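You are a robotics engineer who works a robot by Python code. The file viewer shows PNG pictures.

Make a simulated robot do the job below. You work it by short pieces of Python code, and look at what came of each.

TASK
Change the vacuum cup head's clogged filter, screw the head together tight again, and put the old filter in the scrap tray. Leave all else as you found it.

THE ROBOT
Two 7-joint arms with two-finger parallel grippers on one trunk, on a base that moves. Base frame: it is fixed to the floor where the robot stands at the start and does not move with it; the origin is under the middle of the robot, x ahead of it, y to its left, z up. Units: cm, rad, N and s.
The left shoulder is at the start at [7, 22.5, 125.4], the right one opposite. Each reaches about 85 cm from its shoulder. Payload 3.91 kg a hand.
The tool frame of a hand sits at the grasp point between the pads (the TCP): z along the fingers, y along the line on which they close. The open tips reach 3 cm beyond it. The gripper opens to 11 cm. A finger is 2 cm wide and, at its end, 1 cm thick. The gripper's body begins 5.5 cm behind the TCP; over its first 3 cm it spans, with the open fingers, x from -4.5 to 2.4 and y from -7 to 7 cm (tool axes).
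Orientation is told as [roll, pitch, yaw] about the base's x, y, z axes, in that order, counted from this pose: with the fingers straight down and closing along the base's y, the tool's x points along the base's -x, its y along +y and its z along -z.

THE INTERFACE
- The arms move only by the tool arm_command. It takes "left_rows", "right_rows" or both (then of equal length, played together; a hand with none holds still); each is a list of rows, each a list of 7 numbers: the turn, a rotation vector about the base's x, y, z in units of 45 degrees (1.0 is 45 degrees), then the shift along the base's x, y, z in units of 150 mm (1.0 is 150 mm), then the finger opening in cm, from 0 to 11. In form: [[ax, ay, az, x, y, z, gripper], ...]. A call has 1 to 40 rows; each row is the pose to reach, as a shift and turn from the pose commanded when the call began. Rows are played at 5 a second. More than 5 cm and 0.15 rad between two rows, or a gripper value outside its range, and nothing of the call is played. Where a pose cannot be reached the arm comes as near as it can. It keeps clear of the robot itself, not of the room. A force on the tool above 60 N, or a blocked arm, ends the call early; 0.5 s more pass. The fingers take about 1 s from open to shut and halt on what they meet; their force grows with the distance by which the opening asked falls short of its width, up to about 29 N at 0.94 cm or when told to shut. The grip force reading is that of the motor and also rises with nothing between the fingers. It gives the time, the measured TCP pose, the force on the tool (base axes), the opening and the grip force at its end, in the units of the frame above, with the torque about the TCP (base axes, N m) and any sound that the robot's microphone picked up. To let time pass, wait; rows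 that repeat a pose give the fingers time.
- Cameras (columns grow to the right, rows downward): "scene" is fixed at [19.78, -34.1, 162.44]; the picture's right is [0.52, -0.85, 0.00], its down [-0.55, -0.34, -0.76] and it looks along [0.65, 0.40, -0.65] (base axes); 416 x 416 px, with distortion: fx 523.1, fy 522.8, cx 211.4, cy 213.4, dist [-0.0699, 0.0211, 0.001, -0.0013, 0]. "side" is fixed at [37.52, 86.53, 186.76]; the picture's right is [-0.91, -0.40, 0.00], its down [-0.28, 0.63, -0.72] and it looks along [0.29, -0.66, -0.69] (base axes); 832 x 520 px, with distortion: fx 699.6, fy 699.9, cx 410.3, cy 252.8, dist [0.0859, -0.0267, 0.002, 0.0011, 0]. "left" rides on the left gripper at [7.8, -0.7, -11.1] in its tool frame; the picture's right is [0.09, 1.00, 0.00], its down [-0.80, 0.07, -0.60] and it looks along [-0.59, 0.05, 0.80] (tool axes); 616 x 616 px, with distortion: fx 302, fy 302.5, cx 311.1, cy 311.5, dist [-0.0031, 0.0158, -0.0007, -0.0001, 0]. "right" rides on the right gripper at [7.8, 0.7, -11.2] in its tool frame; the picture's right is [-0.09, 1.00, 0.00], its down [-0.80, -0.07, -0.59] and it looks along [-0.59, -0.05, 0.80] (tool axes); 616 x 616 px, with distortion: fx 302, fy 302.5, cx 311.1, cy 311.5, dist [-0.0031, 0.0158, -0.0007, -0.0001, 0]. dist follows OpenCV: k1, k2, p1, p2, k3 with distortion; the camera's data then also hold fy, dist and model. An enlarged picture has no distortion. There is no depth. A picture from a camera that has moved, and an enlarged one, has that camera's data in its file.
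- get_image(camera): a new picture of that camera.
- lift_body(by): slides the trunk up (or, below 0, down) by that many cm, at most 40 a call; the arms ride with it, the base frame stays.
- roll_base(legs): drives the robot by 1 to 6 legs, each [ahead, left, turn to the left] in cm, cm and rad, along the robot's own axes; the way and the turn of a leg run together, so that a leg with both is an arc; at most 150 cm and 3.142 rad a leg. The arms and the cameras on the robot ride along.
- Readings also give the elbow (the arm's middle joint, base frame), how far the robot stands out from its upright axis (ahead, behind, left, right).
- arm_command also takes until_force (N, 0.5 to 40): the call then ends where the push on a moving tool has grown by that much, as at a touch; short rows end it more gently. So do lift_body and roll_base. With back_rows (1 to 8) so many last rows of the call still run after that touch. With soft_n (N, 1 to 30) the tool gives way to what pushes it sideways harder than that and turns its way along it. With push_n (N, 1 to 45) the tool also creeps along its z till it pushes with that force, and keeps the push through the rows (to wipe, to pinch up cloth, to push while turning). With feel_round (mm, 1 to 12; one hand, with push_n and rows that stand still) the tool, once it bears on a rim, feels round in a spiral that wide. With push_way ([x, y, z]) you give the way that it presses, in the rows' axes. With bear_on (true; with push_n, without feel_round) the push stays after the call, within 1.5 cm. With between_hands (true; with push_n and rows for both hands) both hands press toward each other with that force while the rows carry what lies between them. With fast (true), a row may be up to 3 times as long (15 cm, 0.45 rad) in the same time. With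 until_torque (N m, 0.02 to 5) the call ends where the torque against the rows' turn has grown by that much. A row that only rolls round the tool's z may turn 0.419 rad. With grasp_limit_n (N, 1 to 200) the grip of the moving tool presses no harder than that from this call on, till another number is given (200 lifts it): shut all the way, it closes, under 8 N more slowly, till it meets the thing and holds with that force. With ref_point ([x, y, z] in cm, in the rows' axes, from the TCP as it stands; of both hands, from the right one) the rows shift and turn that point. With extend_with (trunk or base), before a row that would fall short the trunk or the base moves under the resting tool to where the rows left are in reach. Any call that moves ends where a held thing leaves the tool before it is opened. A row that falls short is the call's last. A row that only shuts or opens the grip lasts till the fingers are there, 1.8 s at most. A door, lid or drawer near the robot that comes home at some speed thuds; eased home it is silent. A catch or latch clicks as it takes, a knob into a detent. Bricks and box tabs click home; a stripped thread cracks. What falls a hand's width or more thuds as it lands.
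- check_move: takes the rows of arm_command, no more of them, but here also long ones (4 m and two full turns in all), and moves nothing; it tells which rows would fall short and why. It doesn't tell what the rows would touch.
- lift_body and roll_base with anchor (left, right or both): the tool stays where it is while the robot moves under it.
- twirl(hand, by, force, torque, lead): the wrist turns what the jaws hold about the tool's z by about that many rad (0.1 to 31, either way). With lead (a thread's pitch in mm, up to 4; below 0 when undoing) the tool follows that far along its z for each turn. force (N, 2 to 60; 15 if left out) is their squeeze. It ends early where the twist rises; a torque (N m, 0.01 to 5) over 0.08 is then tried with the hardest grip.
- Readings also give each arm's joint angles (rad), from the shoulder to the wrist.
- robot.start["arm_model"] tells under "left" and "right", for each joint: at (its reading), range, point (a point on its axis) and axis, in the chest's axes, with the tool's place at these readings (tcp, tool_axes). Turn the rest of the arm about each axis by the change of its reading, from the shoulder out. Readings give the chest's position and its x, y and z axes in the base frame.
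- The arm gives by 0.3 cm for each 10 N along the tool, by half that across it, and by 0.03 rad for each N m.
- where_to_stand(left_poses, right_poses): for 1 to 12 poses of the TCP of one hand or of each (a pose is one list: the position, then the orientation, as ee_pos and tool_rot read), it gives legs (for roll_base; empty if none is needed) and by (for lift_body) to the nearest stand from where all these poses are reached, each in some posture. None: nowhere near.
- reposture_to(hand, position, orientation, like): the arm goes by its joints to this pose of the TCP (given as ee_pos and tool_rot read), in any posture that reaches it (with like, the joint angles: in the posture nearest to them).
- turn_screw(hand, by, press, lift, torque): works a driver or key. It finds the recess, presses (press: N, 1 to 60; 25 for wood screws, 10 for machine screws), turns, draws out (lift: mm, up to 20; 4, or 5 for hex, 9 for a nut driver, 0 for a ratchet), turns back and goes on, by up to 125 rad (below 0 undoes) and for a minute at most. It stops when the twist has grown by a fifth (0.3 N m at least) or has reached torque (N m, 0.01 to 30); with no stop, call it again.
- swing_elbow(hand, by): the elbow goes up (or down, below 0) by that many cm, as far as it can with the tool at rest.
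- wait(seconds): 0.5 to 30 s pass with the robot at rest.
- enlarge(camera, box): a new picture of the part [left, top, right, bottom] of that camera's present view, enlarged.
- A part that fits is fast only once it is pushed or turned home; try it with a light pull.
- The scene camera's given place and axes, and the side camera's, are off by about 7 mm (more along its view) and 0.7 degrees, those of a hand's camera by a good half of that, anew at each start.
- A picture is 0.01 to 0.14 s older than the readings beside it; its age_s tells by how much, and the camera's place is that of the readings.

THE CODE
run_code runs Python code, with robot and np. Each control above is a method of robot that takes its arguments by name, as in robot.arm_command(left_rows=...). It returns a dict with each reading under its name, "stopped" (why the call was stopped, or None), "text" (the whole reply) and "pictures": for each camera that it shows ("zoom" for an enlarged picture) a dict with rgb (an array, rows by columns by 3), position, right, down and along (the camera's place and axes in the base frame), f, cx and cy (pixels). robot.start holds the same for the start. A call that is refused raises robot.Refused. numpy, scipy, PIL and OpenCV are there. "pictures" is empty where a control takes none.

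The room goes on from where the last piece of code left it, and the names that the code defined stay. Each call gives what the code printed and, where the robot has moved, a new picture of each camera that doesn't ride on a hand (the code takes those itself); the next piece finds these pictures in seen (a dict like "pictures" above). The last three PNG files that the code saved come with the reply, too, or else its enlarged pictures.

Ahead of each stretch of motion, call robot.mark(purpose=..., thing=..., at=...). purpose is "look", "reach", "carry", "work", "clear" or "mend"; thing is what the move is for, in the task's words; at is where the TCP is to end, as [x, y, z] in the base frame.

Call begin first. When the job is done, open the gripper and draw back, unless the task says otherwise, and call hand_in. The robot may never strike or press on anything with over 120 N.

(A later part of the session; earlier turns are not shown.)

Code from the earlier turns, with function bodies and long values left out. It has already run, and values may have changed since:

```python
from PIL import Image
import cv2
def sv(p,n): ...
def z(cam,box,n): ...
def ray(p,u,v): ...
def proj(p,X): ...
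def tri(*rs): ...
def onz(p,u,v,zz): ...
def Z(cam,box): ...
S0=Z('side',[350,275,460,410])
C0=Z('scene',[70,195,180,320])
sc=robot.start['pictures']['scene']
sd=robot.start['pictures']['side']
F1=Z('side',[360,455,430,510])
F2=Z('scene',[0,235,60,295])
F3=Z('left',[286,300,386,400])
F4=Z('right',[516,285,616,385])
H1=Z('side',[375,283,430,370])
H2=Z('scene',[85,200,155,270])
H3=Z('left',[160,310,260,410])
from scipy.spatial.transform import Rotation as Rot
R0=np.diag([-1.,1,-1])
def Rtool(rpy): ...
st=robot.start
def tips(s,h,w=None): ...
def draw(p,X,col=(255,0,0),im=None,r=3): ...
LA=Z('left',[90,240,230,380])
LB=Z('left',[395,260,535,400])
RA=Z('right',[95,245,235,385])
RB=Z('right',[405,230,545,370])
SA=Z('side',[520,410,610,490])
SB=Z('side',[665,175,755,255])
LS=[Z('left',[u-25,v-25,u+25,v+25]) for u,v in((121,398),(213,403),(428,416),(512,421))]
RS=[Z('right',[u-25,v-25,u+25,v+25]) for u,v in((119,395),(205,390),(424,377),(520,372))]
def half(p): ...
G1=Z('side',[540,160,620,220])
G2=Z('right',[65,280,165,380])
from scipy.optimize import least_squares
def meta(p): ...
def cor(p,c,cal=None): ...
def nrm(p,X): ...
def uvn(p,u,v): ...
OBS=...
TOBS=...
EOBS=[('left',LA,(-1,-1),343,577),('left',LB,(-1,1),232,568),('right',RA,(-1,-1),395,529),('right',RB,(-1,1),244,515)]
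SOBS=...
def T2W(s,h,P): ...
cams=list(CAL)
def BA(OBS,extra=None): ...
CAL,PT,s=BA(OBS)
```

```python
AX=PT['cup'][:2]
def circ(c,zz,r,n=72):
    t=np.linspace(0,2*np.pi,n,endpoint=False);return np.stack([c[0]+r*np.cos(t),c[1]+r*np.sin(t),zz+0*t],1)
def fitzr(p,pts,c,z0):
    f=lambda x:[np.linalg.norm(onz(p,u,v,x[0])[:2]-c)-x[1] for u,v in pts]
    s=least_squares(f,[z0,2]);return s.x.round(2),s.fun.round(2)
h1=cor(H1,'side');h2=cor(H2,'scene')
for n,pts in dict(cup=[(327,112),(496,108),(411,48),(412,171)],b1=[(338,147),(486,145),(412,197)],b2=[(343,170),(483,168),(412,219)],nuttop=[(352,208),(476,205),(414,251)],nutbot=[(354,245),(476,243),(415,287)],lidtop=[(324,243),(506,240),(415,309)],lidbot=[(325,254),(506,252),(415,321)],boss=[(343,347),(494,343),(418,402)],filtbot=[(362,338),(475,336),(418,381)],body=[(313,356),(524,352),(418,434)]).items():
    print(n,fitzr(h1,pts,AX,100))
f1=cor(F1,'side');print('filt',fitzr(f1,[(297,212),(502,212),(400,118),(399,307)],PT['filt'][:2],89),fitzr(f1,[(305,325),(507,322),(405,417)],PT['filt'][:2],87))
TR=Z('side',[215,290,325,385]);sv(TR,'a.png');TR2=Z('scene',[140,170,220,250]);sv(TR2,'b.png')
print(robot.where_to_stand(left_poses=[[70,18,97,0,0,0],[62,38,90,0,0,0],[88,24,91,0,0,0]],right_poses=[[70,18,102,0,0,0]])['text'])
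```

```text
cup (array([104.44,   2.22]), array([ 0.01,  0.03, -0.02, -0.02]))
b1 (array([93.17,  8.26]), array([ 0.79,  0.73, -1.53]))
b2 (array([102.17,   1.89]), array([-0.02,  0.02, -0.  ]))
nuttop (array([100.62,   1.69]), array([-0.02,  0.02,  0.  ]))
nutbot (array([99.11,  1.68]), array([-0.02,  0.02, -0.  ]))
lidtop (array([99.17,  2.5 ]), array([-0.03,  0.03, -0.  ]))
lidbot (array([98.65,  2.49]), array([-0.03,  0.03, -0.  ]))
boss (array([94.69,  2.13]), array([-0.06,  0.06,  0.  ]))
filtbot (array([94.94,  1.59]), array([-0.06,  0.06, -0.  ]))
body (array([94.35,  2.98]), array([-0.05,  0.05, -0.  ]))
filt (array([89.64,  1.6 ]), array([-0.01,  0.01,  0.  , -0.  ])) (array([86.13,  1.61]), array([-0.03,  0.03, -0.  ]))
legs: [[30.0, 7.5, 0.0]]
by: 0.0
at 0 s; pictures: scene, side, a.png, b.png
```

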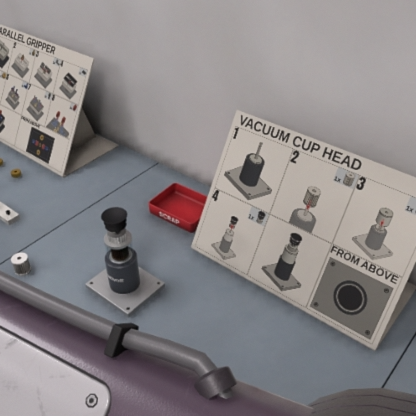

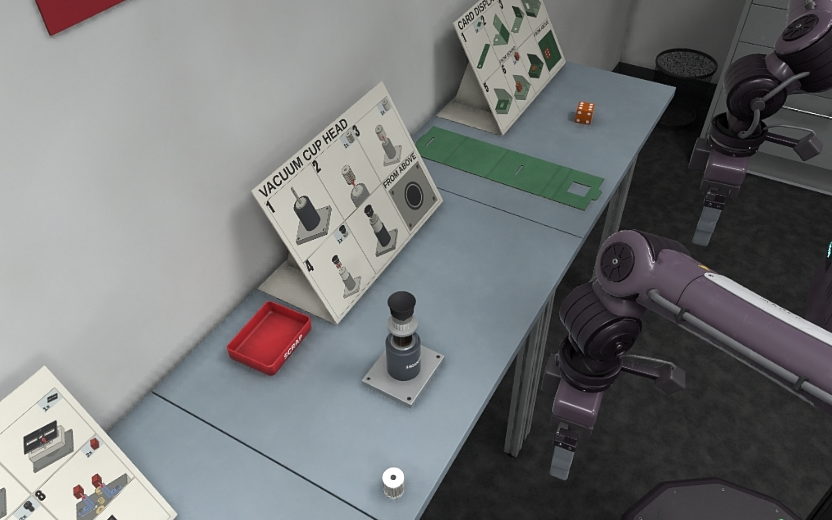

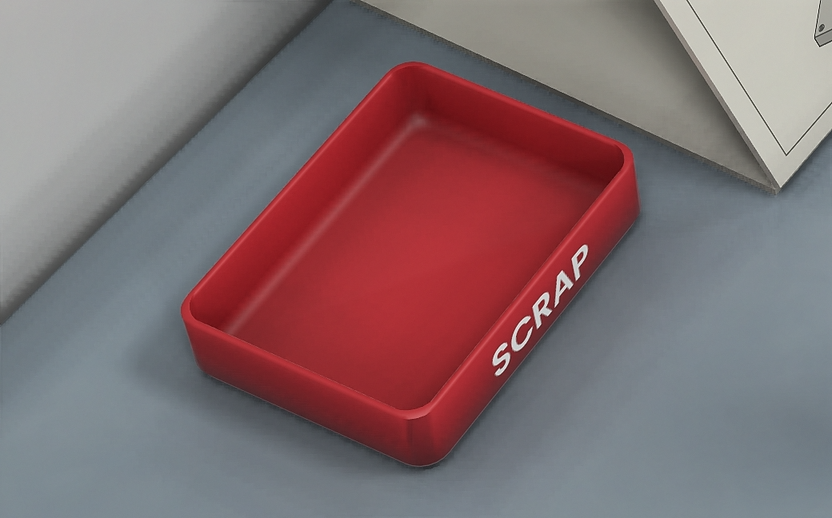

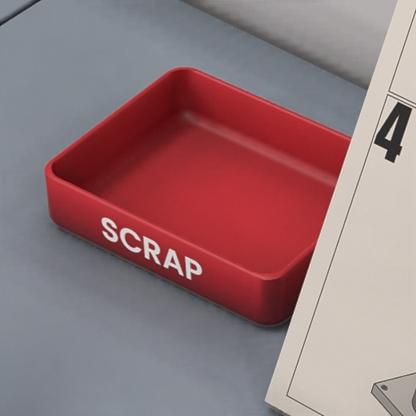

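```python
t1=cor(TR,'side');t2=cor(TR2,'scene')
print(tri(ray(t1,415,418),ray(t2,46,168)),tri(ray(t1,183,312),ray(t2,183,68)),tri(ray(t1,632,152),ray(t2,270,279)))
for uv in((415,418),(183,312),(632,152),(412,62)): print(onz(t1,*uv,89).round(1))
sdc=cor(sd,'side');scc=cor(sc,'scene')
print('card', onz(sdc,443,203,86.1),onz(sdc,384,82,112.4),'wall',onz(sdc,200,345,86.1),'card2',onz(sdc,44,366,112.4),onz(scc,65,176,86.1))
AM=st['arm_model']
def fk(h,q):
    m=AM[h];Rr=np.eye(3);t=np.zeros(3);pts=[]
    for i in range(7):
        p=np.array(m['point'][i]);a=np.array(m['axis'][i]);pts.append(Rr@p+t)
        Ri=Rot.from_rotvec(a*(q[i]-m['at'][i])).as_matrix()
        t=Rr@(p-Ri@p)+t;Rr=Rr@Ri
    return Rr@np.array(m['tcp'])+t,Rr@np.array(m['tool_axes']).T,np.array(pts)
def ik(h,P,Rw,chest,q0):
    rg=np.array(AM[h]['range']);mid=rg.mean(1);hw=(rg[:,1]-rg[:,0])/2
    def f(q):
        p,Rr,_=fk(h,q);return np.r_[p+chest-P,30*Rot.from_matrix(Rr@Rw.T).as_rotvec(),.1*(q-q0),.2*((q-mid)/hw)**4]
    s=least_squares(f,np.clip(q0,rg[:,0]+.01,rg[:,1]-.01),bounds=(rg[:,0],rg[:,1]));return s.x,np.linalg.norm(s.fun[:6])
for ch in([27,15,125.4],[30,15,125.4],[30,15,118],[27,15,135]):
  print(ch)
  for h,P,yaw in(('right',[70,18,102],0),('right',[70,18,102],.8),('right',[70,18,102],1.57),('right',[70,18,102],-.8),('left',[70,18,99],0),('left',[70,18,99],-.8),('left',[62,38,90],0),('left',[90,23,90],0)):
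    q,e=ik(h,np.array(P),Rtool([0,0,yaw]),np.array(ch),np.array(AM[h]['at']));print(' ',h,P,yaw,q.round(2),round(e,2),(fk(h,q)[2][3]+ch).round(0))
```

```text
(array([90.84, 27.96, 88.84]), [0.15, 0.15]) (array([100.17,  27.23,  88.68]), [0.16, 0.16]) (array([89.98, 15.56, 88.84]), [0.05, 0.05])
[90.6 28.1 89. ]
[99.8 27.5 89. ]
[89.8 15.7 89. ]
[98.8 15.2 89. ]
card [ 80.9350353  -27.91028647  86.1       ] [ 95.36785254 -29.41069812 112.4       ] wall [106.45451448  27.2513163   86.1       ] card2 [104.92084829  53.16199566 112.4       ] [91.03283316 54.81107722 86.1       ]
[27, 15, 125.4]
  right [70, 18, 102] 0 [ 2.2  -0.01 -2.19  1.72 -0.86  0.54 -2.99] 0.0 [ 58.  -6. 142.]
  right [70, 18, 102] 0.8 [ 2.72 -0.4  -2.57  1.88  0.11  0.67 -3.  ] 7.4 [ 46.   5. 150.]
  right [70, 18, 102] 1.57 [ 1.63 -0.36 -2.57  0.38  1.47  2.01 -2.68] 14.18 [ 61.   4. 126.]
  right [70, 18, 102] -0.8 [ 2.05  0.07 -2.02  1.68 -1.1   0.43 -2.3 ] 0.0 [ 61.  -8. 139.]
  left [70, 18, 99] 0 [-1.15  2.57  1.13  2.03 -1.09  0.21  3.  ] 6.82 [ 58.  52. 135.]
  left [70, 18, 99] -0.8 [-1.15  2.57  1.13  2.04 -1.09  0.21  2.22] 6.81 [ 58.  52. 135.]
  left [62, 38, 90] 0 [-1.04  2.36  0.55  2.2  -0.86 -0.03  2.78] 0.01 [ 53.  58. 135.]
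  left [90, 23, 90] 0 [-1.15  2.57  0.81  1.66 -0.75  0.25  2.68] 14.87 [ 58.  52. 135.]
[30, 15, 125.4]
  right [70, 18, 102] 0 [ 2.2   0.03 -2.13  1.82 -0.91  0.49 -2.93] 0.0 [ 62.  -7. 142.]
  right [70, 18, 102] 0.8 [ 2.76 -0.4  -2.57  1.94  0.17  0.65 -3.  ] 5.97 [ 48.   5. 150.]
  right [70, 18, 102] 1.57 [ 1.7  -0.39 -2.57  0.51  1.47  2.01 -2.6 ] 15.7 [ 64.   5. 128.]
  right [70, 18, 102] -0.8 [ 2.06  0.09 -1.99  1.79 -1.1   0.4  -2.22] 0.0 [ 63.  -8. 139.]
  left [70, 18, 99] 0 [-1.15  2.57  1.13  2.07 -1.1   0.22  3.  ] 6.46 [ 61.  52. 135.]
  left [70, 18, 99] -0.8 [-1.15  2.57  1.15  2.11 -1.11  0.19  2.29] 6.16 [ 61.  52. 135.]
  left [62, 38, 90] 0 [-1.02  2.32  0.52  2.3  -0.86 -0.1   2.81] 0.01 [ 56.  59. 135.]
  left [90, 23, 90] 0 [-1.15  2.57  0.81  1.7  -0.77  0.23  2.71] 13.29 [ 61.  52. 135.]
[30, 15, 118]
  right [70, 18, 102] 0 [ 2.38  0.06 -2.08  1.83 -0.92  0.67 -2.93] 0.0 [ 58.  -8. 139.]
  right [70, 18, 102] 0.8 [ 2.92 -0.4  -2.57  1.91  0.28  0.81 -3.  ] 3.78 [ 44.   5. 144.]
  right [70, 18, 102] 1.57 [ 1.99 -0.35 -2.57  0.75  1.47  1.96 -2.56] 13.76 [ 63.   4. 128.]
  right [70, 18, 102] -0.8 [ 2.25  0.11 -1.96  1.8  -1.11  0.6  -2.22] 0.0 [ 60.  -9. 136.]
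  left [70, 18, 99] 0 [-1.15  2.57  1.36  2.03 -1.33  0.34  3.  ] 5.25 [ 61.  52. 128.]
  left [70, 18, 99] -0.8 [-1.15  2.57  1.38  2.08 -1.32  0.31  2.29] 4.9 [ 61.  52. 128.]
  left [62, 38, 90] 0 [-0.76  2.24  0.57  2.41 -1.02  0.1   2.86] 0.01 [ 51.  60. 131.]
  left [90, 23, 90] 0 [-1.15  2.57  0.98  1.65 -0.97  0.28  2.67] 10.81 [ 61.  52. 128.]
[27, 15, 135]
  right [70, 18, 102] 0 [ 1.98 -0.07 -2.28  1.65 -0.8   0.36 -3.  ] 0.0 [ 61.  -4. 146.]
  right [70, 18, 102] 0.8 [ 2.47 -0.4  -2.57  1.89 -0.07  0.44 -3.  ] 10.57 [ 52.   5. 155.]
  right [70, 18, 102] 1.57 [ 2.97 -0.4  -1.99  2.42 -0.3   0.08 -3.  ] 28.23 [ 39.   6. 161.]
  right [70, 18, 102] -0.8 [ 1.79  0.04 -2.06  1.59 -1.09  0.21 -2.36] 0.0 [ 63.  -7. 141.]
  left [70, 18, 99] 0 [-1.15  2.57  0.87  2.06 -0.82  0.08  2.98] 10.17 [ 58.  52. 145.]
  left [70, 18, 99] -0.8 [-1.15  2.57  0.87  2.06 -0.82  0.08  2.18] 10.17 [ 58.  52. 145.]
  left [62, 38, 90] 0 [-1.15  2.57  0.29  2.09 -0.47 -0.1   2.77] 2.74 [ 58.  53. 144.]
  left [90, 23, 90] 0 [-1.15  2.57  0.64  1.72 -0.56  0.18  2.7 ] 19.56 [ 58.  53. 144.]
at 0 s; pictures: none, as the robot has not moved
```

```python
rng=np.random.default_rng(0)
def ikall(h,P,Rw,chest,n=14):
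    rg=np.array(AM[h]['range']);mid=rg.mean(1);hw=(rg[:,1]-rg[:,0])/2;out=[]
    def f(q):
        p,Rr,_=fk(h,q);return np.r_[p+chest-P,30*Rot.from_matrix(Rr@Rw.T).as_rotvec(),.3*((q-mid)/hw)**3]
    for i in range(n):
        s=least_squares(f,mid+hw*rng.uniform(-.9,.9,7),bounds=(rg[:,0],rg[:,1]),max_nfev=60)
        if np.linalg.norm(s.fun[:6])<.1 and all(np.abs(s.x-o).max()>.3 for o in out): out.append(s.x)
    return out
ch=np.array([32,14,125.4])
for h,P,rpy in(('left',[70,18,99],[0,0,0]),('left',[62,38.5,90],[0,0,0]),('left',[93.5,24,90],[0,0,0]),('left',[71.5,47,111],[0,0,0])):
    print(h,P,rpy)
    for q in ikall(h,np.array(P),Rtool(rpy),ch): print('   ',q.round(2),(fk(h,q)[2][3]+ch).round(0))
print(robot.check_move(left_rows=[[0,0,0,0,-29/15,-10/15,11]])['text'])
print(robot.check_move(left_rows=[[0,0,0,22/15,-23/15,-20/15,11]])['text'])
```

```text
left [70, 18, 99] [0, 0, 0]
    [ 2.16  0.24 -2.19  2.04 -0.91  0.32 -2.99] [ 64.  42. 141.]
left [62, 38.5, 90] [0, 0, 0]
    [-0.41  0.26 -0.11  2.37  0.51 -1.98 -0.26] [29. 44. 98.]
    [ 1.54  1.2  -1.93  2.32 -1.29 -0.27  2.65] [ 51.  64. 124.]
left [93.5, 24, 90] [0, 0, 0]
    [ 1.56  0.07 -2.02  0.75 -1.24  0.32  2.3 ] [ 69.  37. 124.]
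    [ 0.69 -0.13 -0.26  1.07  0.34 -1.78 -0.05] [ 59.  32. 104.]
left [71.5, 47, 111] [0, 0, 0]
    [-0.24  2.29  0.29  2.1  -1.16  0.58  2.41] [ 45.  59. 145.]
    [ 2.69  1.08 -2.5   2.06 -1.47  0.45  2.34] [ 47.  62. 139.]
left hand would fall short: row 1 (row 1: joint 1, 2, 7 at its end (1 is at the shoulder); short by 7.8 cm and 0.0 rad; another posture of the arm reaches the last pose; with extend_with the robot looks for a place from which the rows are in reach)
left hand would fall short: row 1 (row 1: joint 1, 2 at its end (1 is at the shoulder); short by 15.7 cm and 0.0 rad; another posture of the arm reaches the last pose; with extend_with the robot looks for a place from which the rows are in reach)
at 0 s; pictures: scene, side
```

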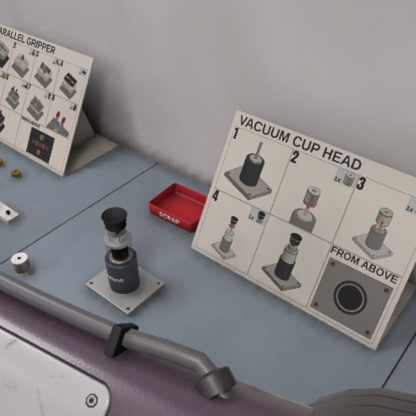

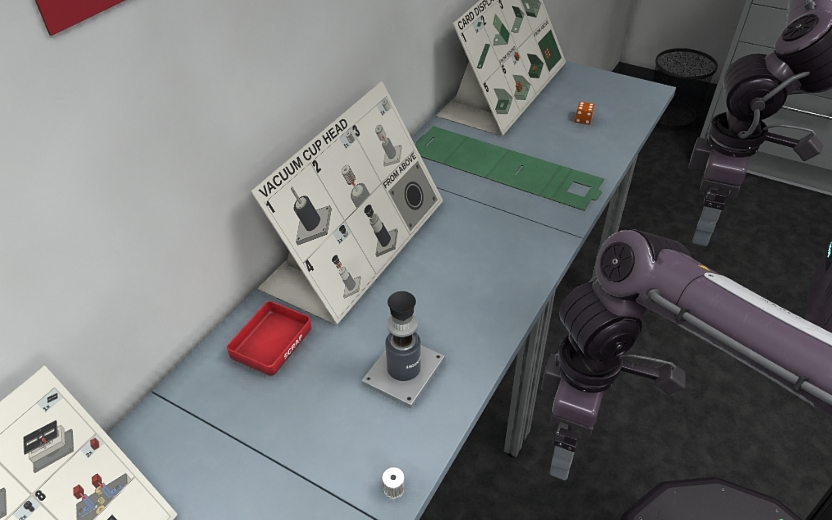

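```python
YL=-1.1
q,e=ik('left',np.array([35,28,112]),Rtool([0,0,YL]),np.array([0.4,0.2,125.4]),np.array([2.4,.8,-2.2,2.2,-1.2,.5,1.6]));print(q.round(2),e)
robot.mark(purpose='reach',thing='vacuum cup head',at=[67,42,112])
r=robot.reposture_to(hand='left',position=[35,28,112],orientation=[0,0,YL],like=[float(a) for a in q]);print(r['text'])
```

```text
[ 2.75  1.08 -2.41  2.29 -1.47  0.52  1.49] 0.006980608007634887
clock: 7.1
left_ee_pos: [34.98, 28.01, 111.88]
left_tool_rot: [-0.002, 0.002, -1.1]
left_contact_force: [-0.5, -0.2, 0.3]
left_torque: [-0.01, 0.0, 0.0]
left_grip_width: 11.0
left_gripper_force: 0.0
left_joint angles: [2.772, 1.082, -2.419, 2.302, -1.466, 0.532, 1.494]
left_elbow: [13.92, 48.22, 139.08]
right_ee_pos: [30.35, -5.48, 119.52]
right_tool_rot: [-0.001, 0.001, 0.001]
right_contact_force: [-0.3, -0.3, 0.2]
right_torque: [-0.01, 0.0, 0.02]
right_grip_width: 11.01
right_gripper_force: 0.0
right_joint angles: [2.349, 0.497, -1.543, 2.201, -1.463, 0.785, -2.951]
right_elbow: [26.42, -34.84, 144.56]
trunk travel left (down, up): [-74.9, 19.1]
robot x, y, heading: [0.13, -0.06, 0.003]
stands out: [41.8, 26.5, 56.2, 40.9]
chest position: [0.29, 0.02, 125.37]
chest axes: [[1.0, 0.0, -0.0029], [0.0, 1.0, -0.0009], [0.0029, 0.0009, 1.0]]
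at 7 s; pictures: scene, side
```

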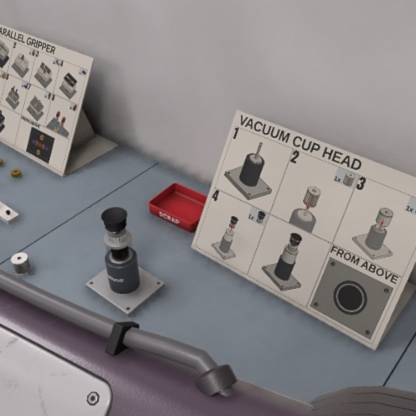

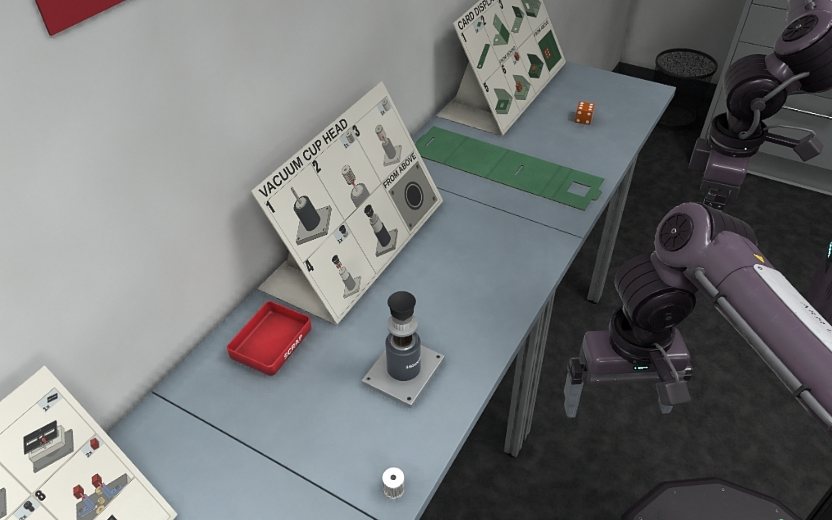

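```python
robot.mark(purpose='reach',thing='vacuum cup head',at=[62.4,8.5,119.5])
r=robot.roll_base(legs=[[32,14,0]]);print(r['text'])
pl=robot.get_image(camera='left')['pictures']['left']; sv(pl,'a.png')
pr=robot.get_image(camera='right')['pictures']['right']; sv(pr,'b.png')
```

```text
clock: 10.2
left_ee_pos: [66.86, 41.8, 111.91]
left_tool_rot: [-0.002, 0.003, -1.097]
left_contact_force: [0.0, 0.3, 0.2]
left_torque: [0.01, 0.02, -0.04]
left_grip_width: 11.0
left_gripper_force: 0.1
left_joint angles: [2.773, 1.082, -2.419, 2.304, -1.468, 0.532, 1.494]
left_elbow: [45.66, 62.26, 139.05]
right_ee_pos: [62.15, 8.47, 119.51]
right_tool_rot: [-0.001, 0.001, 0.001]
right_contact_force: [-0.5, 0.2, -0.5]
right_torque: [0.0, 0.0, -0.02]
right_grip_width: 11.01
right_gripper_force: 0.1
right_joint angles: [2.349, 0.496, -1.543, 2.199, -1.463, 0.785, -2.953]
right_elbow: [58.53, -21.33, 144.72]
trunk travel left (down, up): [-74.9, 19.1]
robot x, y, heading: [31.86, 13.65, 0.0]
stands out: [41.8, 26.5, 56.2, 40.9]
chest position: [32.28, 13.96, 125.34]
chest axes: [[1.0, 0.0, -0.0033], [0.0, 1.0, -0.0011], [0.0033, 0.0011, 1.0]]
at 10 s; pictures: scene, side, a.png, b.png
```

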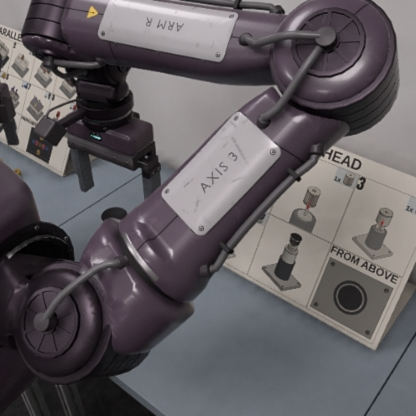

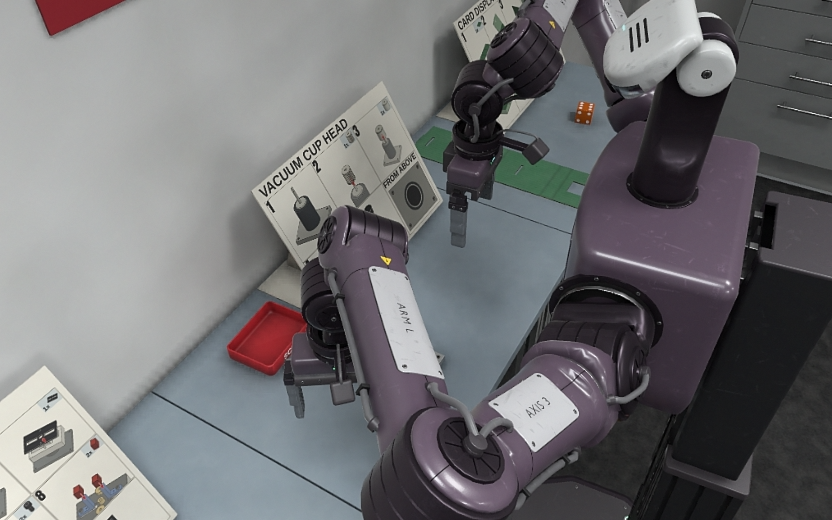

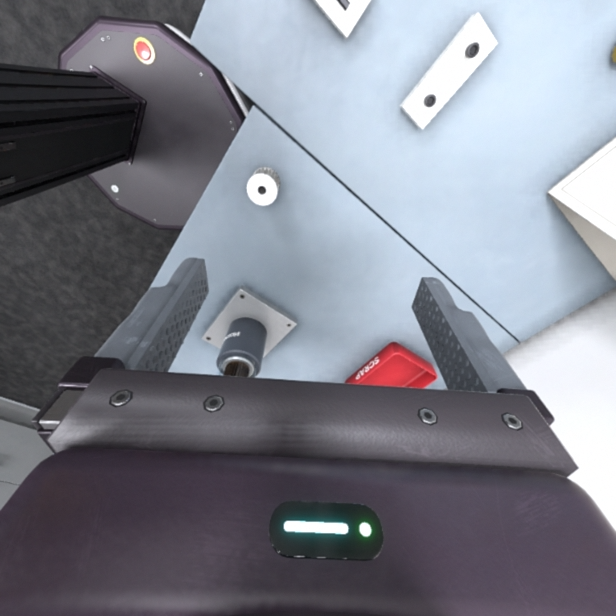

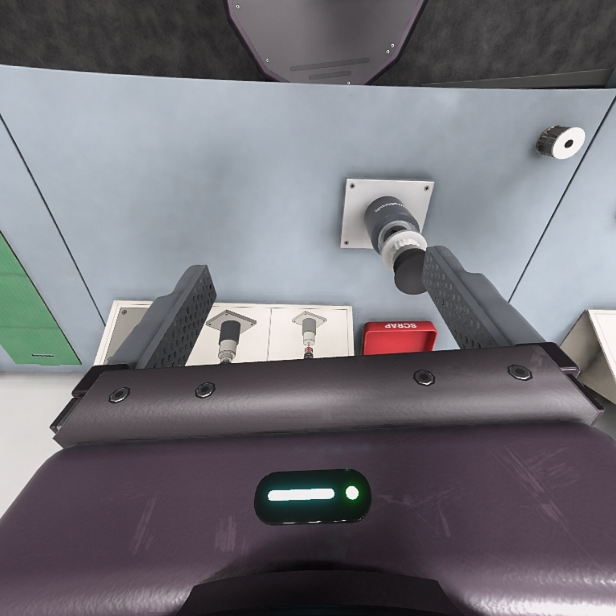

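```python
A1=Z('left',[198,280,302,384]);A2=Z('right',[328,172,454,298]);A3=Z('left',[215,95,330,210]);A4=Z('right',[516,85,616,185])
def ov(p,c):
    q=cor(p,c);im=draw(q,np.array([PT[k] for k in('filt','sNL','sNR','tc','cup')]))
    for zz,rr in((104.42,2.2),(99.15,2.5),(94.35,3),(87.3,3)): im=draw(q,circ(AX,zz,rr),(0,255,0),im,1)
    return im
Image.fromarray(np.hstack([ov(A1,'left'),ov(A2,'right')])).save('a.png')
Image.fromarray(np.hstack([ov(A3,'left'),ov(A4,'right')])).save('b.png')
```

```text
at 10 s; pictures: a.png, b.png
```

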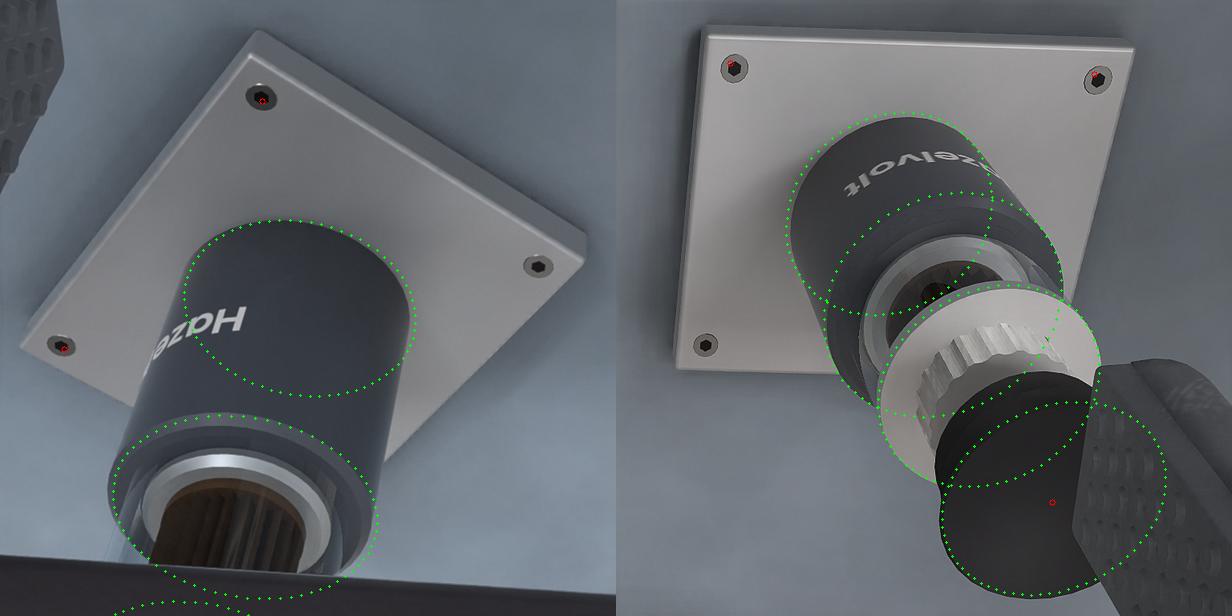

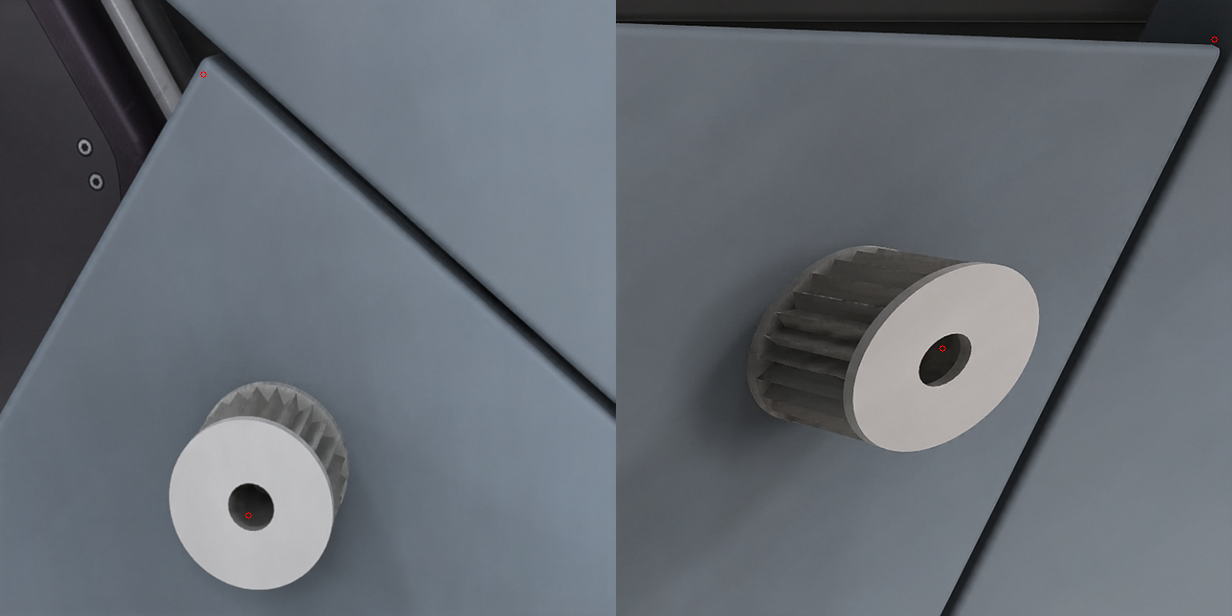

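```python
OBS+=[('sNL','left',A1,261.5,97),('sNR','left',A1,61.5,345),('sFL','left',A1,538.5,266.5),('sFL','side',S0,275,398.5),
('sNR','right',A2,734.5-616,68.5),('sNL','right',A2,1098-616,80),('sFR','right',A2,705.5-616,345),('sFR','scene',C0,320,292.5),
('filt','left',A3,251,507),('filt','right',A4,945-616,360)]
def ex(cal,P):
    c=(P['sNL']+P['sNR']+P['sFL']+P['sFR'])/4
    return list((P['sNL']+P['sFR']-P['sNR']-P['sFL'])/.02)+[(P['sNL'][2]-P['sFL'][2])/.02]+list((P['cup']-c)[:2]/.03)
CAL,PT,s=BA(OBS,ex);AX=PT['cup'][:2]
cur=r
def state():
    return cur
def plan(h,wps,step=3.0,rstep=.12,s0=None,ease=True):
    # wps: (pos, rpy, grip) ; returns absolute samples, corners rounded by even sampling
    s0=s0 or cur
    P=[np.array(s0[h+'_ee_pos'],float)]+[np.array(w[0],float) for w in wps]
    E=[np.array(s0[h+'_tool_rot'],float)]+[np.array(w[1],float) for w in wps]
    E[0][2]+=2*np.pi*round((E[1][2]-E[0][2])/(2*np.pi))
    G=[GR[h]]+[w[2] for w in wps]
    L=np.r_[0,np.cumsum([max(np.linalg.norm(P[i+1]-P[i])/step,np.linalg.norm(E[i+1]-E[i])/rstep,1e-3) for i in range(len(wps))])]
    n=int(np.ceil(L[-1]*(1.25 if ease else 1)))+(1 if ease else 0)
    t=np.arange(1,n+1)/n
    if ease: t=.5*t+.5*(3*t**2-2*t**3)
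    I=lambda A:np.stack([np.interp(t*L[-1],L,np.array(A)[:,k]) for k in range(3)],1)
    Ps,Es,Gs=I(P),I(E),np.interp(t*L[-1],L,G)
    Ri=Rot.from_euler('xyz',E[0]).inv()
    return [[float(a) for a in np.r_[(Rot.from_euler('xyz',e)*Ri).as_rotvec()/(np.pi/4),(p-P[0])/15,g]] for p,e,g in zip(Ps,Es,Gs)]
GR={'left':11.,'right':11.}
def show(r,h):
    print('stopped',r['stopped'],'t',r['clock'],*[f"{k}={np.round(r[h+'_'+k],3)}" for k in('ee_pos','tool_rot','contact_force','torque','grip_width','gripper_force','joint angles')])
    for l in r['text'].split('\n'):
        if not l.startswith(('left_','right_','clock','trunk','robot x','stands','chest')): print('  >',l)
def go(h,wps,step=3.0,rstep=.11,ease=True,**kw):
    global cur
    rows=plan(h,wps,step,rstep,ease=ease)
    cur=robot.arm_command(**{h+'_rows':rows},**kw);GR[h]=wps[-1][2];show(cur,h);return cur
def chk(h,wps,step=3.0,rstep=.11): print(robot.check_move(**{h+'_rows':plan(h,wps,step,rstep)})['text'])
YR=-1.6
wp=[([*AX,110.5],[0,0,YR],7)]
chk('right',wp+[([*AX,102.7],[0,0,YR],7)])
```

```text
cost 20.018225178281735 79 g [ 0.96  5.53  2.91  2.28  2.51  4.57 -6.42]
scene [-0.3788 -0.4782  0.444   0.0166 -0.0094 -0.0053] [0.3554 0.4024 0.4382 0.0042 0.0038 0.0038]
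side [ 0.095  -0.8156  0.2712 -0.0045 -0.0072  0.0045] [0.2729 0.2567 0.2108 0.0023 0.0023 0.0021]
left [-0.1306 -0.6657 -0.0458 -0.0019 -0.0028 -0.0057] [0.0217 0.0679 0.1014 0.0026 0.0014 0.0014]
right [-0.3598  0.1939  0.2992  0.006   0.001  -0.002 ] [0.0165 0.0635 0.1011 0.002  0.0012 0.0011]
cup [ 69.99  18.03 104.51] [0.06 0.06 0.15]
filt [62.37 38.63 89.66] [0.06 0.06 0.14]
g1 [ 50.   -50.37  86.38] [0.17 0.3  0.26]
g2 [ 51.43 -37.54  86.39] [0.16 0.24 0.26]
g3 [ 56.33 -46.78  86.38] [0.18 0.28 0.26]
k1 [101.    11.45 112.61] [0.37 0.3  0.37]
k2 [86.27 13.19 86.13] [0.35 0.29 0.47]
sFL [74.64 22.61 87.33] [0.08 0.08 0.16]
sFR [73.48 12.49 87.33] [0.08 0.08 0.16]
sNL [66.5  23.56 87.34] [0.06 0.06 0.15]
sNR [65.34 13.44 87.34] [0.07 0.06 0.15]
tc [58.01 44.3  86.06] [0.18 0.15 0.24]
every row is in reach
at 10 s; pictures: scene, side
```

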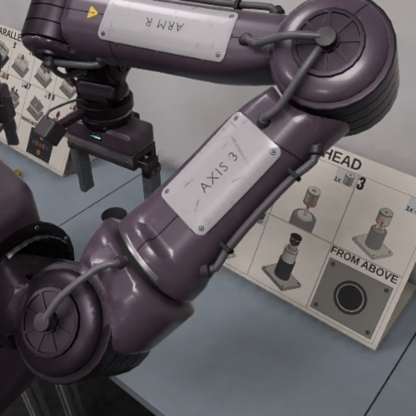

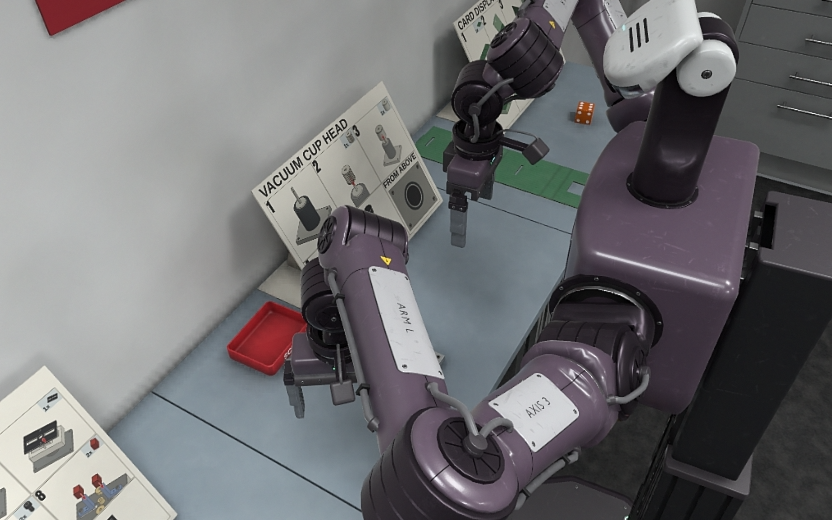

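```python
robot.mark(purpose='reach',thing='vacuum cup',at=[70.0,18.0,102.7])
go('right',[([*AX,109.5],[0,0,YR],7)])
pr=robot.get_image(camera='right')['pictures']['right']; sv(pr,'a.png')
B1=Z('right',[220,110,420,310]);Image.fromarray(ov(B1,'right')).save('b.png')
```

```text
stopped None t 15.2 ee_pos=[ 69.89  17.89 109.54] tool_rot=[-1.000e-03 -6.000e-03 -1.598e+00] contact_force=[ 0.3  0.  -0.1] torque=[ 0.    0.03 -0.02] grip_width=7.01 gripper_force=0.1 joint angles=[ 2.182  0.12  -1.82   1.845 -1.237  0.536 -1.377]
  > right joints allow a turn about the tool's z of: [4.363, -1.745]
at 15 s; pictures: scene, side, a.png, b.png
```

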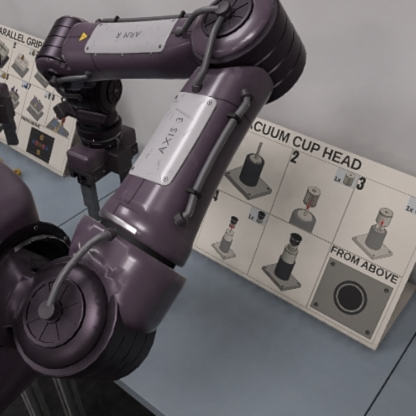

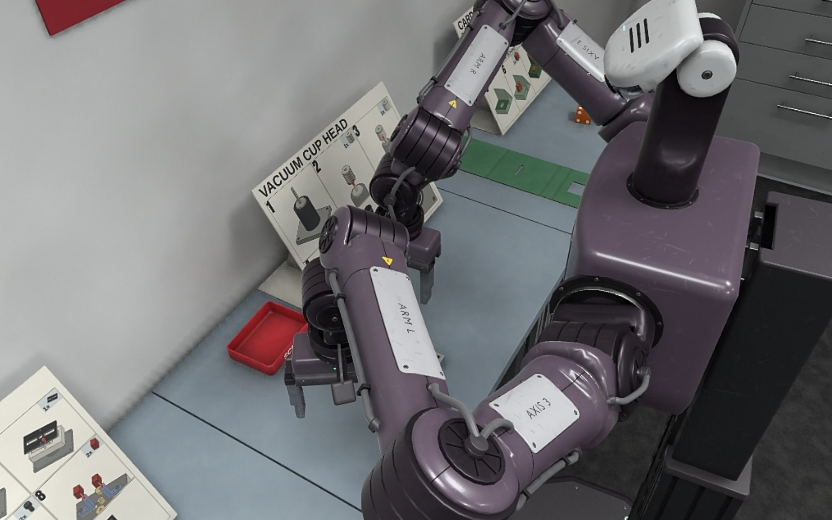

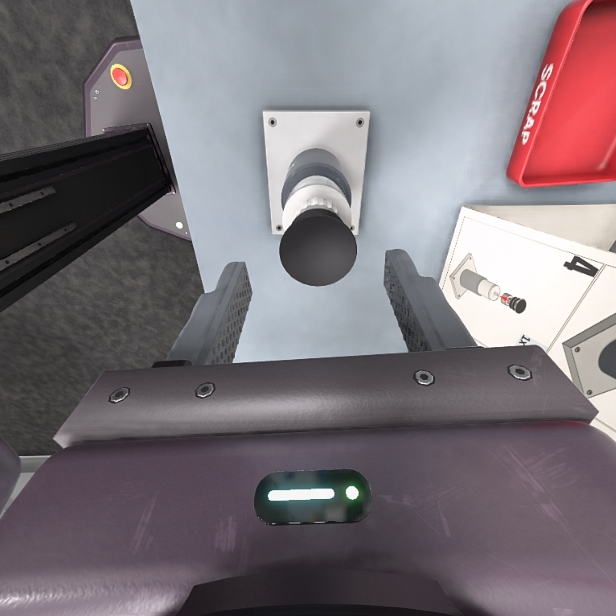

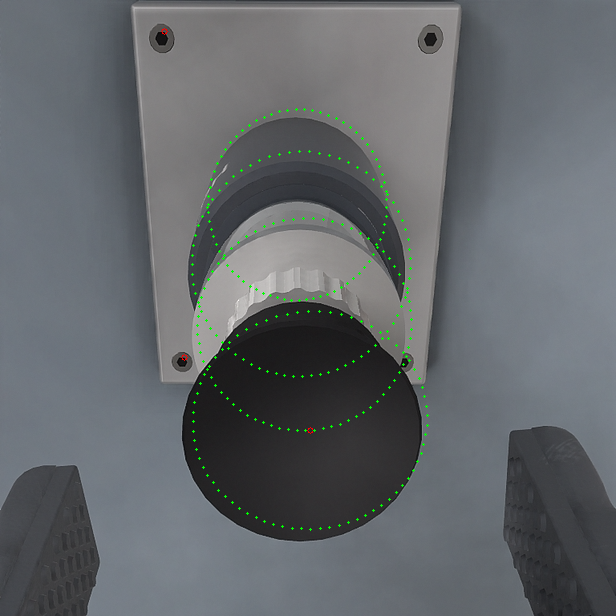

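```python
from scipy.ndimage import map_coordinates,gaussian_filter
def edges(q,c,zz,rr,win=14,sel=None,pol=0,n=90):
    g=gaussian_filter(q['rgb'].astype(float).mean(2),1.0)
    U=proj(q,circ(c,zz,rr,n));c0=U.mean(0);out=[]
    for u in U:
        d=(u-c0)/np.linalg.norm(u-c0)
        if sel and not sel(d): continue
        t=np.arange(-win,win,.25);pp=u+t[:,None]*d
        v=np.gradient(map_coordinates(g,[pp[:,1],pp[:,0]],order=3,mode='nearest'))
        v=np.abs(v) if pol==0 else v*pol
        if v.max()>.4: out.append(pp[v.argmax()])
    return np.array(out)
def fitc(q,pts,c,zz,rr,free='z'):
    def f(x):
        z_=x[2] if free=='z' else zz; r_=x[2] if free=='r' else rr
        return [np.linalg.norm(onz(q,u,v,z_)[:2]-x[:2])-r_ for u,v in pts]
    s=least_squares(f,[c[0],c[1],zz if free=='z' else rr],loss='cauchy',f_scale=.02)
    return s.x.round(3),round(float(np.median(np.abs(s.fun))),3),len(pts)
q=cor(B1,'right')
e=edges(q,AX+[-.15,-.2],104.45,2.2,10,lambda d:d[1]>-.5,1)
print(fitc(q,e,AX,104.45,2.2),fitc(q,e,AX,104.45,2.2,'r'))
S=np.array([onz(q,u,v,87.33) for u,v in((161.5,38.5),(430.5,39),(182,362),(403,362))]);print(S.round(2),S.mean(0))
```

```text
(array([ 69.838,  18.061, 104.913]), 0.003, 62) (array([69.823, 17.84 ,  2.265]), 0.003, 62)
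[[66.39 23.38 87.33]
 [74.54 22.43 87.33]
 [65.22 13.27 87.33]
 [73.34 12.33 87.33]] [69.87292797 17.85398108 87.33      ]
at 15 s; pictures: none, as the robot has not moved
```

```python
AR=np.array([69.84,17.87])
go('right',[([*AR,102.7],[0,0,YR],5.6)],step=2)
def grip(h,g,n=1,**kw):
    global cur
    cur=robot.arm_command(**{h+'_rows':[[0,0,0,0,0,0,g]]*n},**kw);GR[h]=g;show(cur,h);return cur
B2=Z('right',[220,190,420,390]);sv(B2,'a.png')
q=cor(B2,'right');print(fitc(q,edges(q,AR,104.5,2.25,10,lambda d:-.5<d[1]<-.05,1),AR,104.5,2.25,'r'))
grip('right',0,3,grasp_limit_n=15)
B3=Z('right',[220,190,420,390]);sv(B3,'b.png')
```

```text
stopped None t 17.2 ee_pos=[ 69.73  17.75 102.69] tool_rot=[-0.003  0.002 -1.604] contact_force=[-0.2  0.3 -0.3] torque=[ 0.   -0.02 -0.03] grip_width=5.47 gripper_force=0.1 joint angles=[ 2.066  0.094 -1.92   1.869 -1.138  0.384 -1.335]
  > right joints allow a turn about the tool's z of: [4.363, -1.92]
(array([69.864, 18.146,  2.197]), 0.005, 16)
stopped None t 18.6 ee_pos=[ 70.05  17.85 102.79] tool_rot=[ 0.002  0.004 -1.608] contact_force=[7.  0.7 0.5] torque=[0.   0.1  0.13] grip_width=4.36 gripper_force=13.7 joint angles=[ 2.068  0.096 -1.92   1.869 -1.138  0.379 -1.333]
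  > right joints allow a turn about the tool's z of: [4.363, -1.92]
at 19 s; pictures: scene, side, a.png, b.png
```

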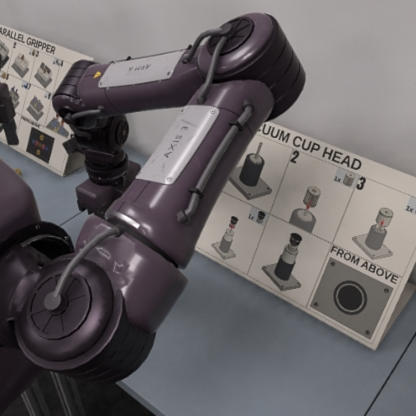

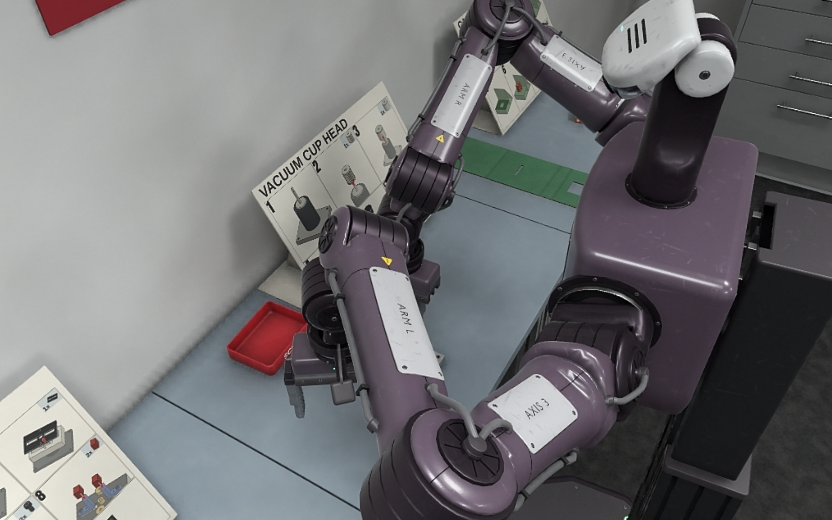

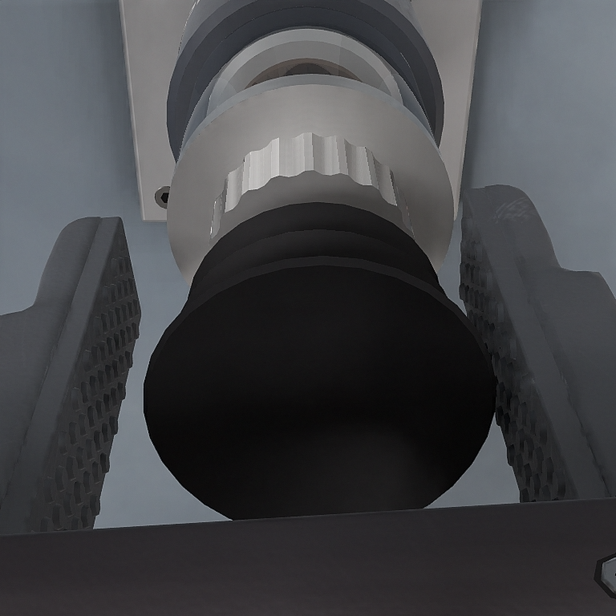

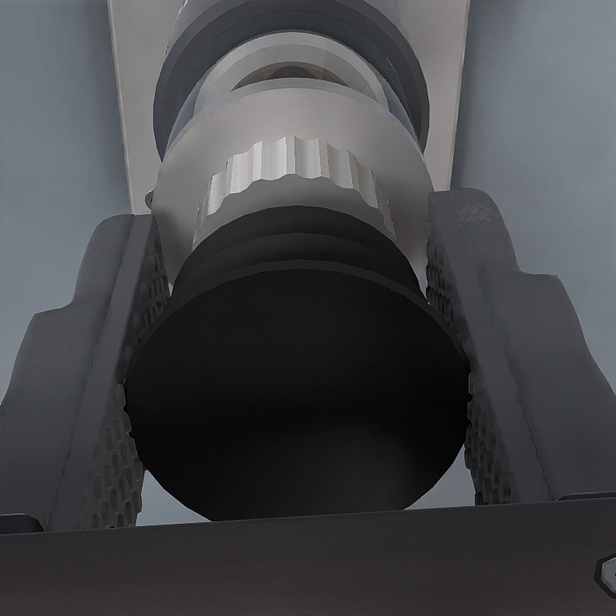

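```python
def rel(p,h,s=None):
    # camera in a hand-fixed frame: origin TCP, X=-tool x (away from camera), Y=tool y, Z up
    s=s or cur;q=cor(p,h);Rm=Rot.from_euler('xyz',s[h+'_tool_rot']).as_matrix().T
    q['position']=Rm@(q['position']-np.array(s[h+'_ee_pos']))
    for k in('right','down','along'): q[k]=Rm@q[k]
    return q
q3=rel(B3,'right');print(meta(q3))
print(fitc(q3,[(126,390),(470,385),(205,521),(400,513),(290,261),(150,470),(450,460),(200,285),(390,281)],[0,0],1.8,2.25))
print(fitc(q3,[(126,390),(470,385),(205,521),(400,513),(290,261),(150,470),(450,460),(200,285),(390,281)],[0,0],1.8,2.2))
im=B3['rgb'].copy();im=(255*(im/255.)**.6).astype(np.uint8)
for zz,rr in((1.75,2.25),(-3.55,2.5),(-2.05,1.7),(-8.35,3)): im=draw(q3,circ([0,0],zz,rr),(0,255,0),im,1)
Image.fromarray(im).save('a.png')
print(robot.get_image(camera='left')['text'])
A5=Z('left',[198,280,302,384]);Image.fromarray(ov(A5,'left')).save('b.png')
```

```text
{'position': array([-7.6817921 ,  0.24955891, 10.89117847]), 'right': array([8.59374433e-02, 9.96259227e-01, 4.02703070e-04]), 'down': array([ 0.80489835, -0.06962463,  0.58920483]), 'along': array([ 0.58704787, -0.05023457, -0.80799574]), 'f': 930.0, 'cx': 280.5, 'cy': 373.8, 'age_s': 0.126}
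(array([-0.118, -0.176,  1.358]), 0.005, 9)
(array([-0.286, -0.167,  1.57 ]), 0.005, 9)
taken
at 19 s; pictures: a.png, b.png
```

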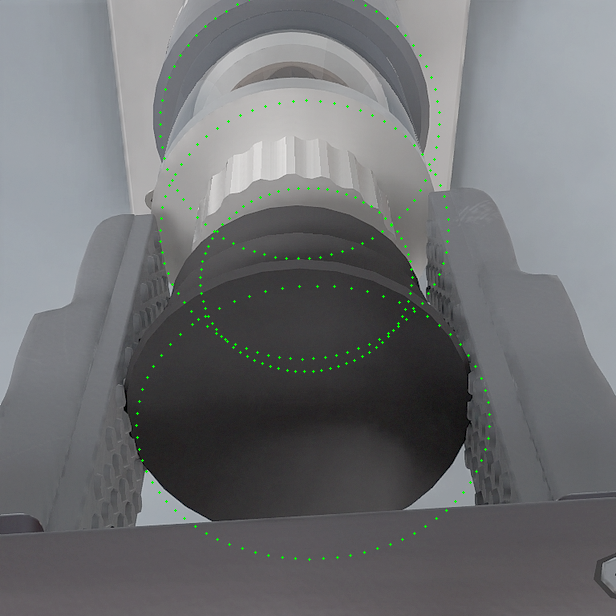

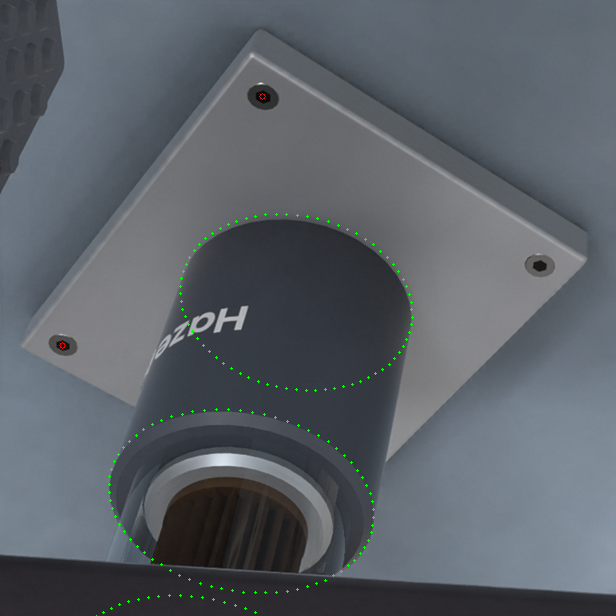

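```python
TC={'left':meta(rel(LA,'left',st)),'right':meta(rel(RA,'right',st))}
def hc(p,h):
    q=dict(p)
    for k in('position','right','down','along'): q[k]=TC[h][k]
    return q
print(TC)
q3=hc(B3,'right')
print('cup',fitc(q3,[(126,390),(470,385),(205,521),(400,513),(290,270),(150,470),(450,460)],[0,0],1.8,2.25))
print('lid',fitc(q3,[(290,85),(200,115),(380,110),(160,185),(425,175)],[0,0],-3.7,2.5,'r'))
print('screw',onz(q3,151,198,-15.6))
q1=hc(B1,'right');S=np.array([onz(q1,u,v,-22.25) for u,v in((161.5,38.5),(430.5,39),(182,362),(403,362))]);print(S.mean(0),np.linalg.norm(S[0]-S[3]),np.linalg.norm(PT['sNL']-PT['sFR']),S[2]-S.mean(0))
print(fitc(q1,e,[0,0],-5,2.25))
q2=hc(B2,'right');print('cup B2',fitc(q2,[(144,395),(497,385),(235,520),(420,511),(310,266)],[0,0],1.8,2.25),onz(q2,167,198,-15.55))
print(robot.wait(seconds=.5)['text']) if False else None
```

```text
{'left': {'position': array([-8.28176396, -0.80165327, 10.70601013]), 'right': array([-0.09111825,  0.99582438, -0.00505777]), 'down': array([0.79879765, 0.07623555, 0.59682775]), 'along': array([ 0.59475376,  0.05033931, -0.80230461]), 'f': 1330.9, 'cx': 972.2, 'cy': 314.2, 'age_s': 0.1}, 'right': {'position': array([-7.65739101,  0.44110126, 11.0221669 ]), 'right': array([ 0.08593017,  0.99629922, -0.00234024]), 'down': array([ 0.80553627, -0.0680719 ,  0.58861231]), 'along': array([ 0.58639512, -0.05248901, -0.80839541]), 'f': 1330.9, 'cx': 950.4, 'cy': 292.3, 'age_s': 0.119}}
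cup (array([-0.009, -0.02 ,  1.527]), 0.016, 7)
lid (array([-0.346, -0.003,  2.355]), 0.005, 5)
screw [  4.56745092  -4.7236564  -15.6       ]
[ -0.19698475   0.17646246 -22.25      ] 12.994563011112227 13.087344626649793 [ 4.69949083 -4.50667274  0.        ]
(array([-0.094,  0.145, -5.137]), 0.003, 62)
cup B2 (array([-0.208,  0.29 ,  1.666]), 0.008, 5) [  4.58668504  -4.21832553 -15.55      ]
at 19 s; pictures: none, as the robot has not moved
```

```python
def rows(h,R,**kw):
    # R: list of (rotvec rad, shift cm, grip) from the commanded pose
    global cur
    cur=robot.arm_command(**{h+'_rows':[[float(a) for a in np.r_[np.array(r_)/(np.pi/4),np.array(d)/15,g]] for r_,d,g in R]},**kw);GR[h]=R[-1][2];show(cur,h);return cur
robot.mark(purpose='work',thing='vacuum cup',at=[70.05,17.9,102.7])
d=[.27,.06,0]
rows('right',[([0,0,0],d,0),([0,0,.03],d,0),([0,0,.07],d,0),([0,0,.11],d,0),([0,0,.15],d,0)],grasp_limit_n=25)
A5=Z('left',[198,280,302,384]);B4=Z('right',[220,190,420,390]);Image.fromarray(np.hstack([ov(A5,'left'),B4['rgb']])).save('a.png')
```

```text
stopped None t 19.9 ee_pos=[ 70.08  17.85 102.8 ] tool_rot=[ 0.     0.002 -1.458] contact_force=[-0.8 -2.5  0.3] torque=[ 0.07 -0.06 -0.11] grip_width=4.34 gripper_force=22.7 joint angles=[ 2.082  0.087 -1.937  1.862 -1.117  0.393 -1.48 ]
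  > right joints allow a turn about the tool's z of: [4.538, -1.745]
at 20 s; pictures: scene, side, a.png
```

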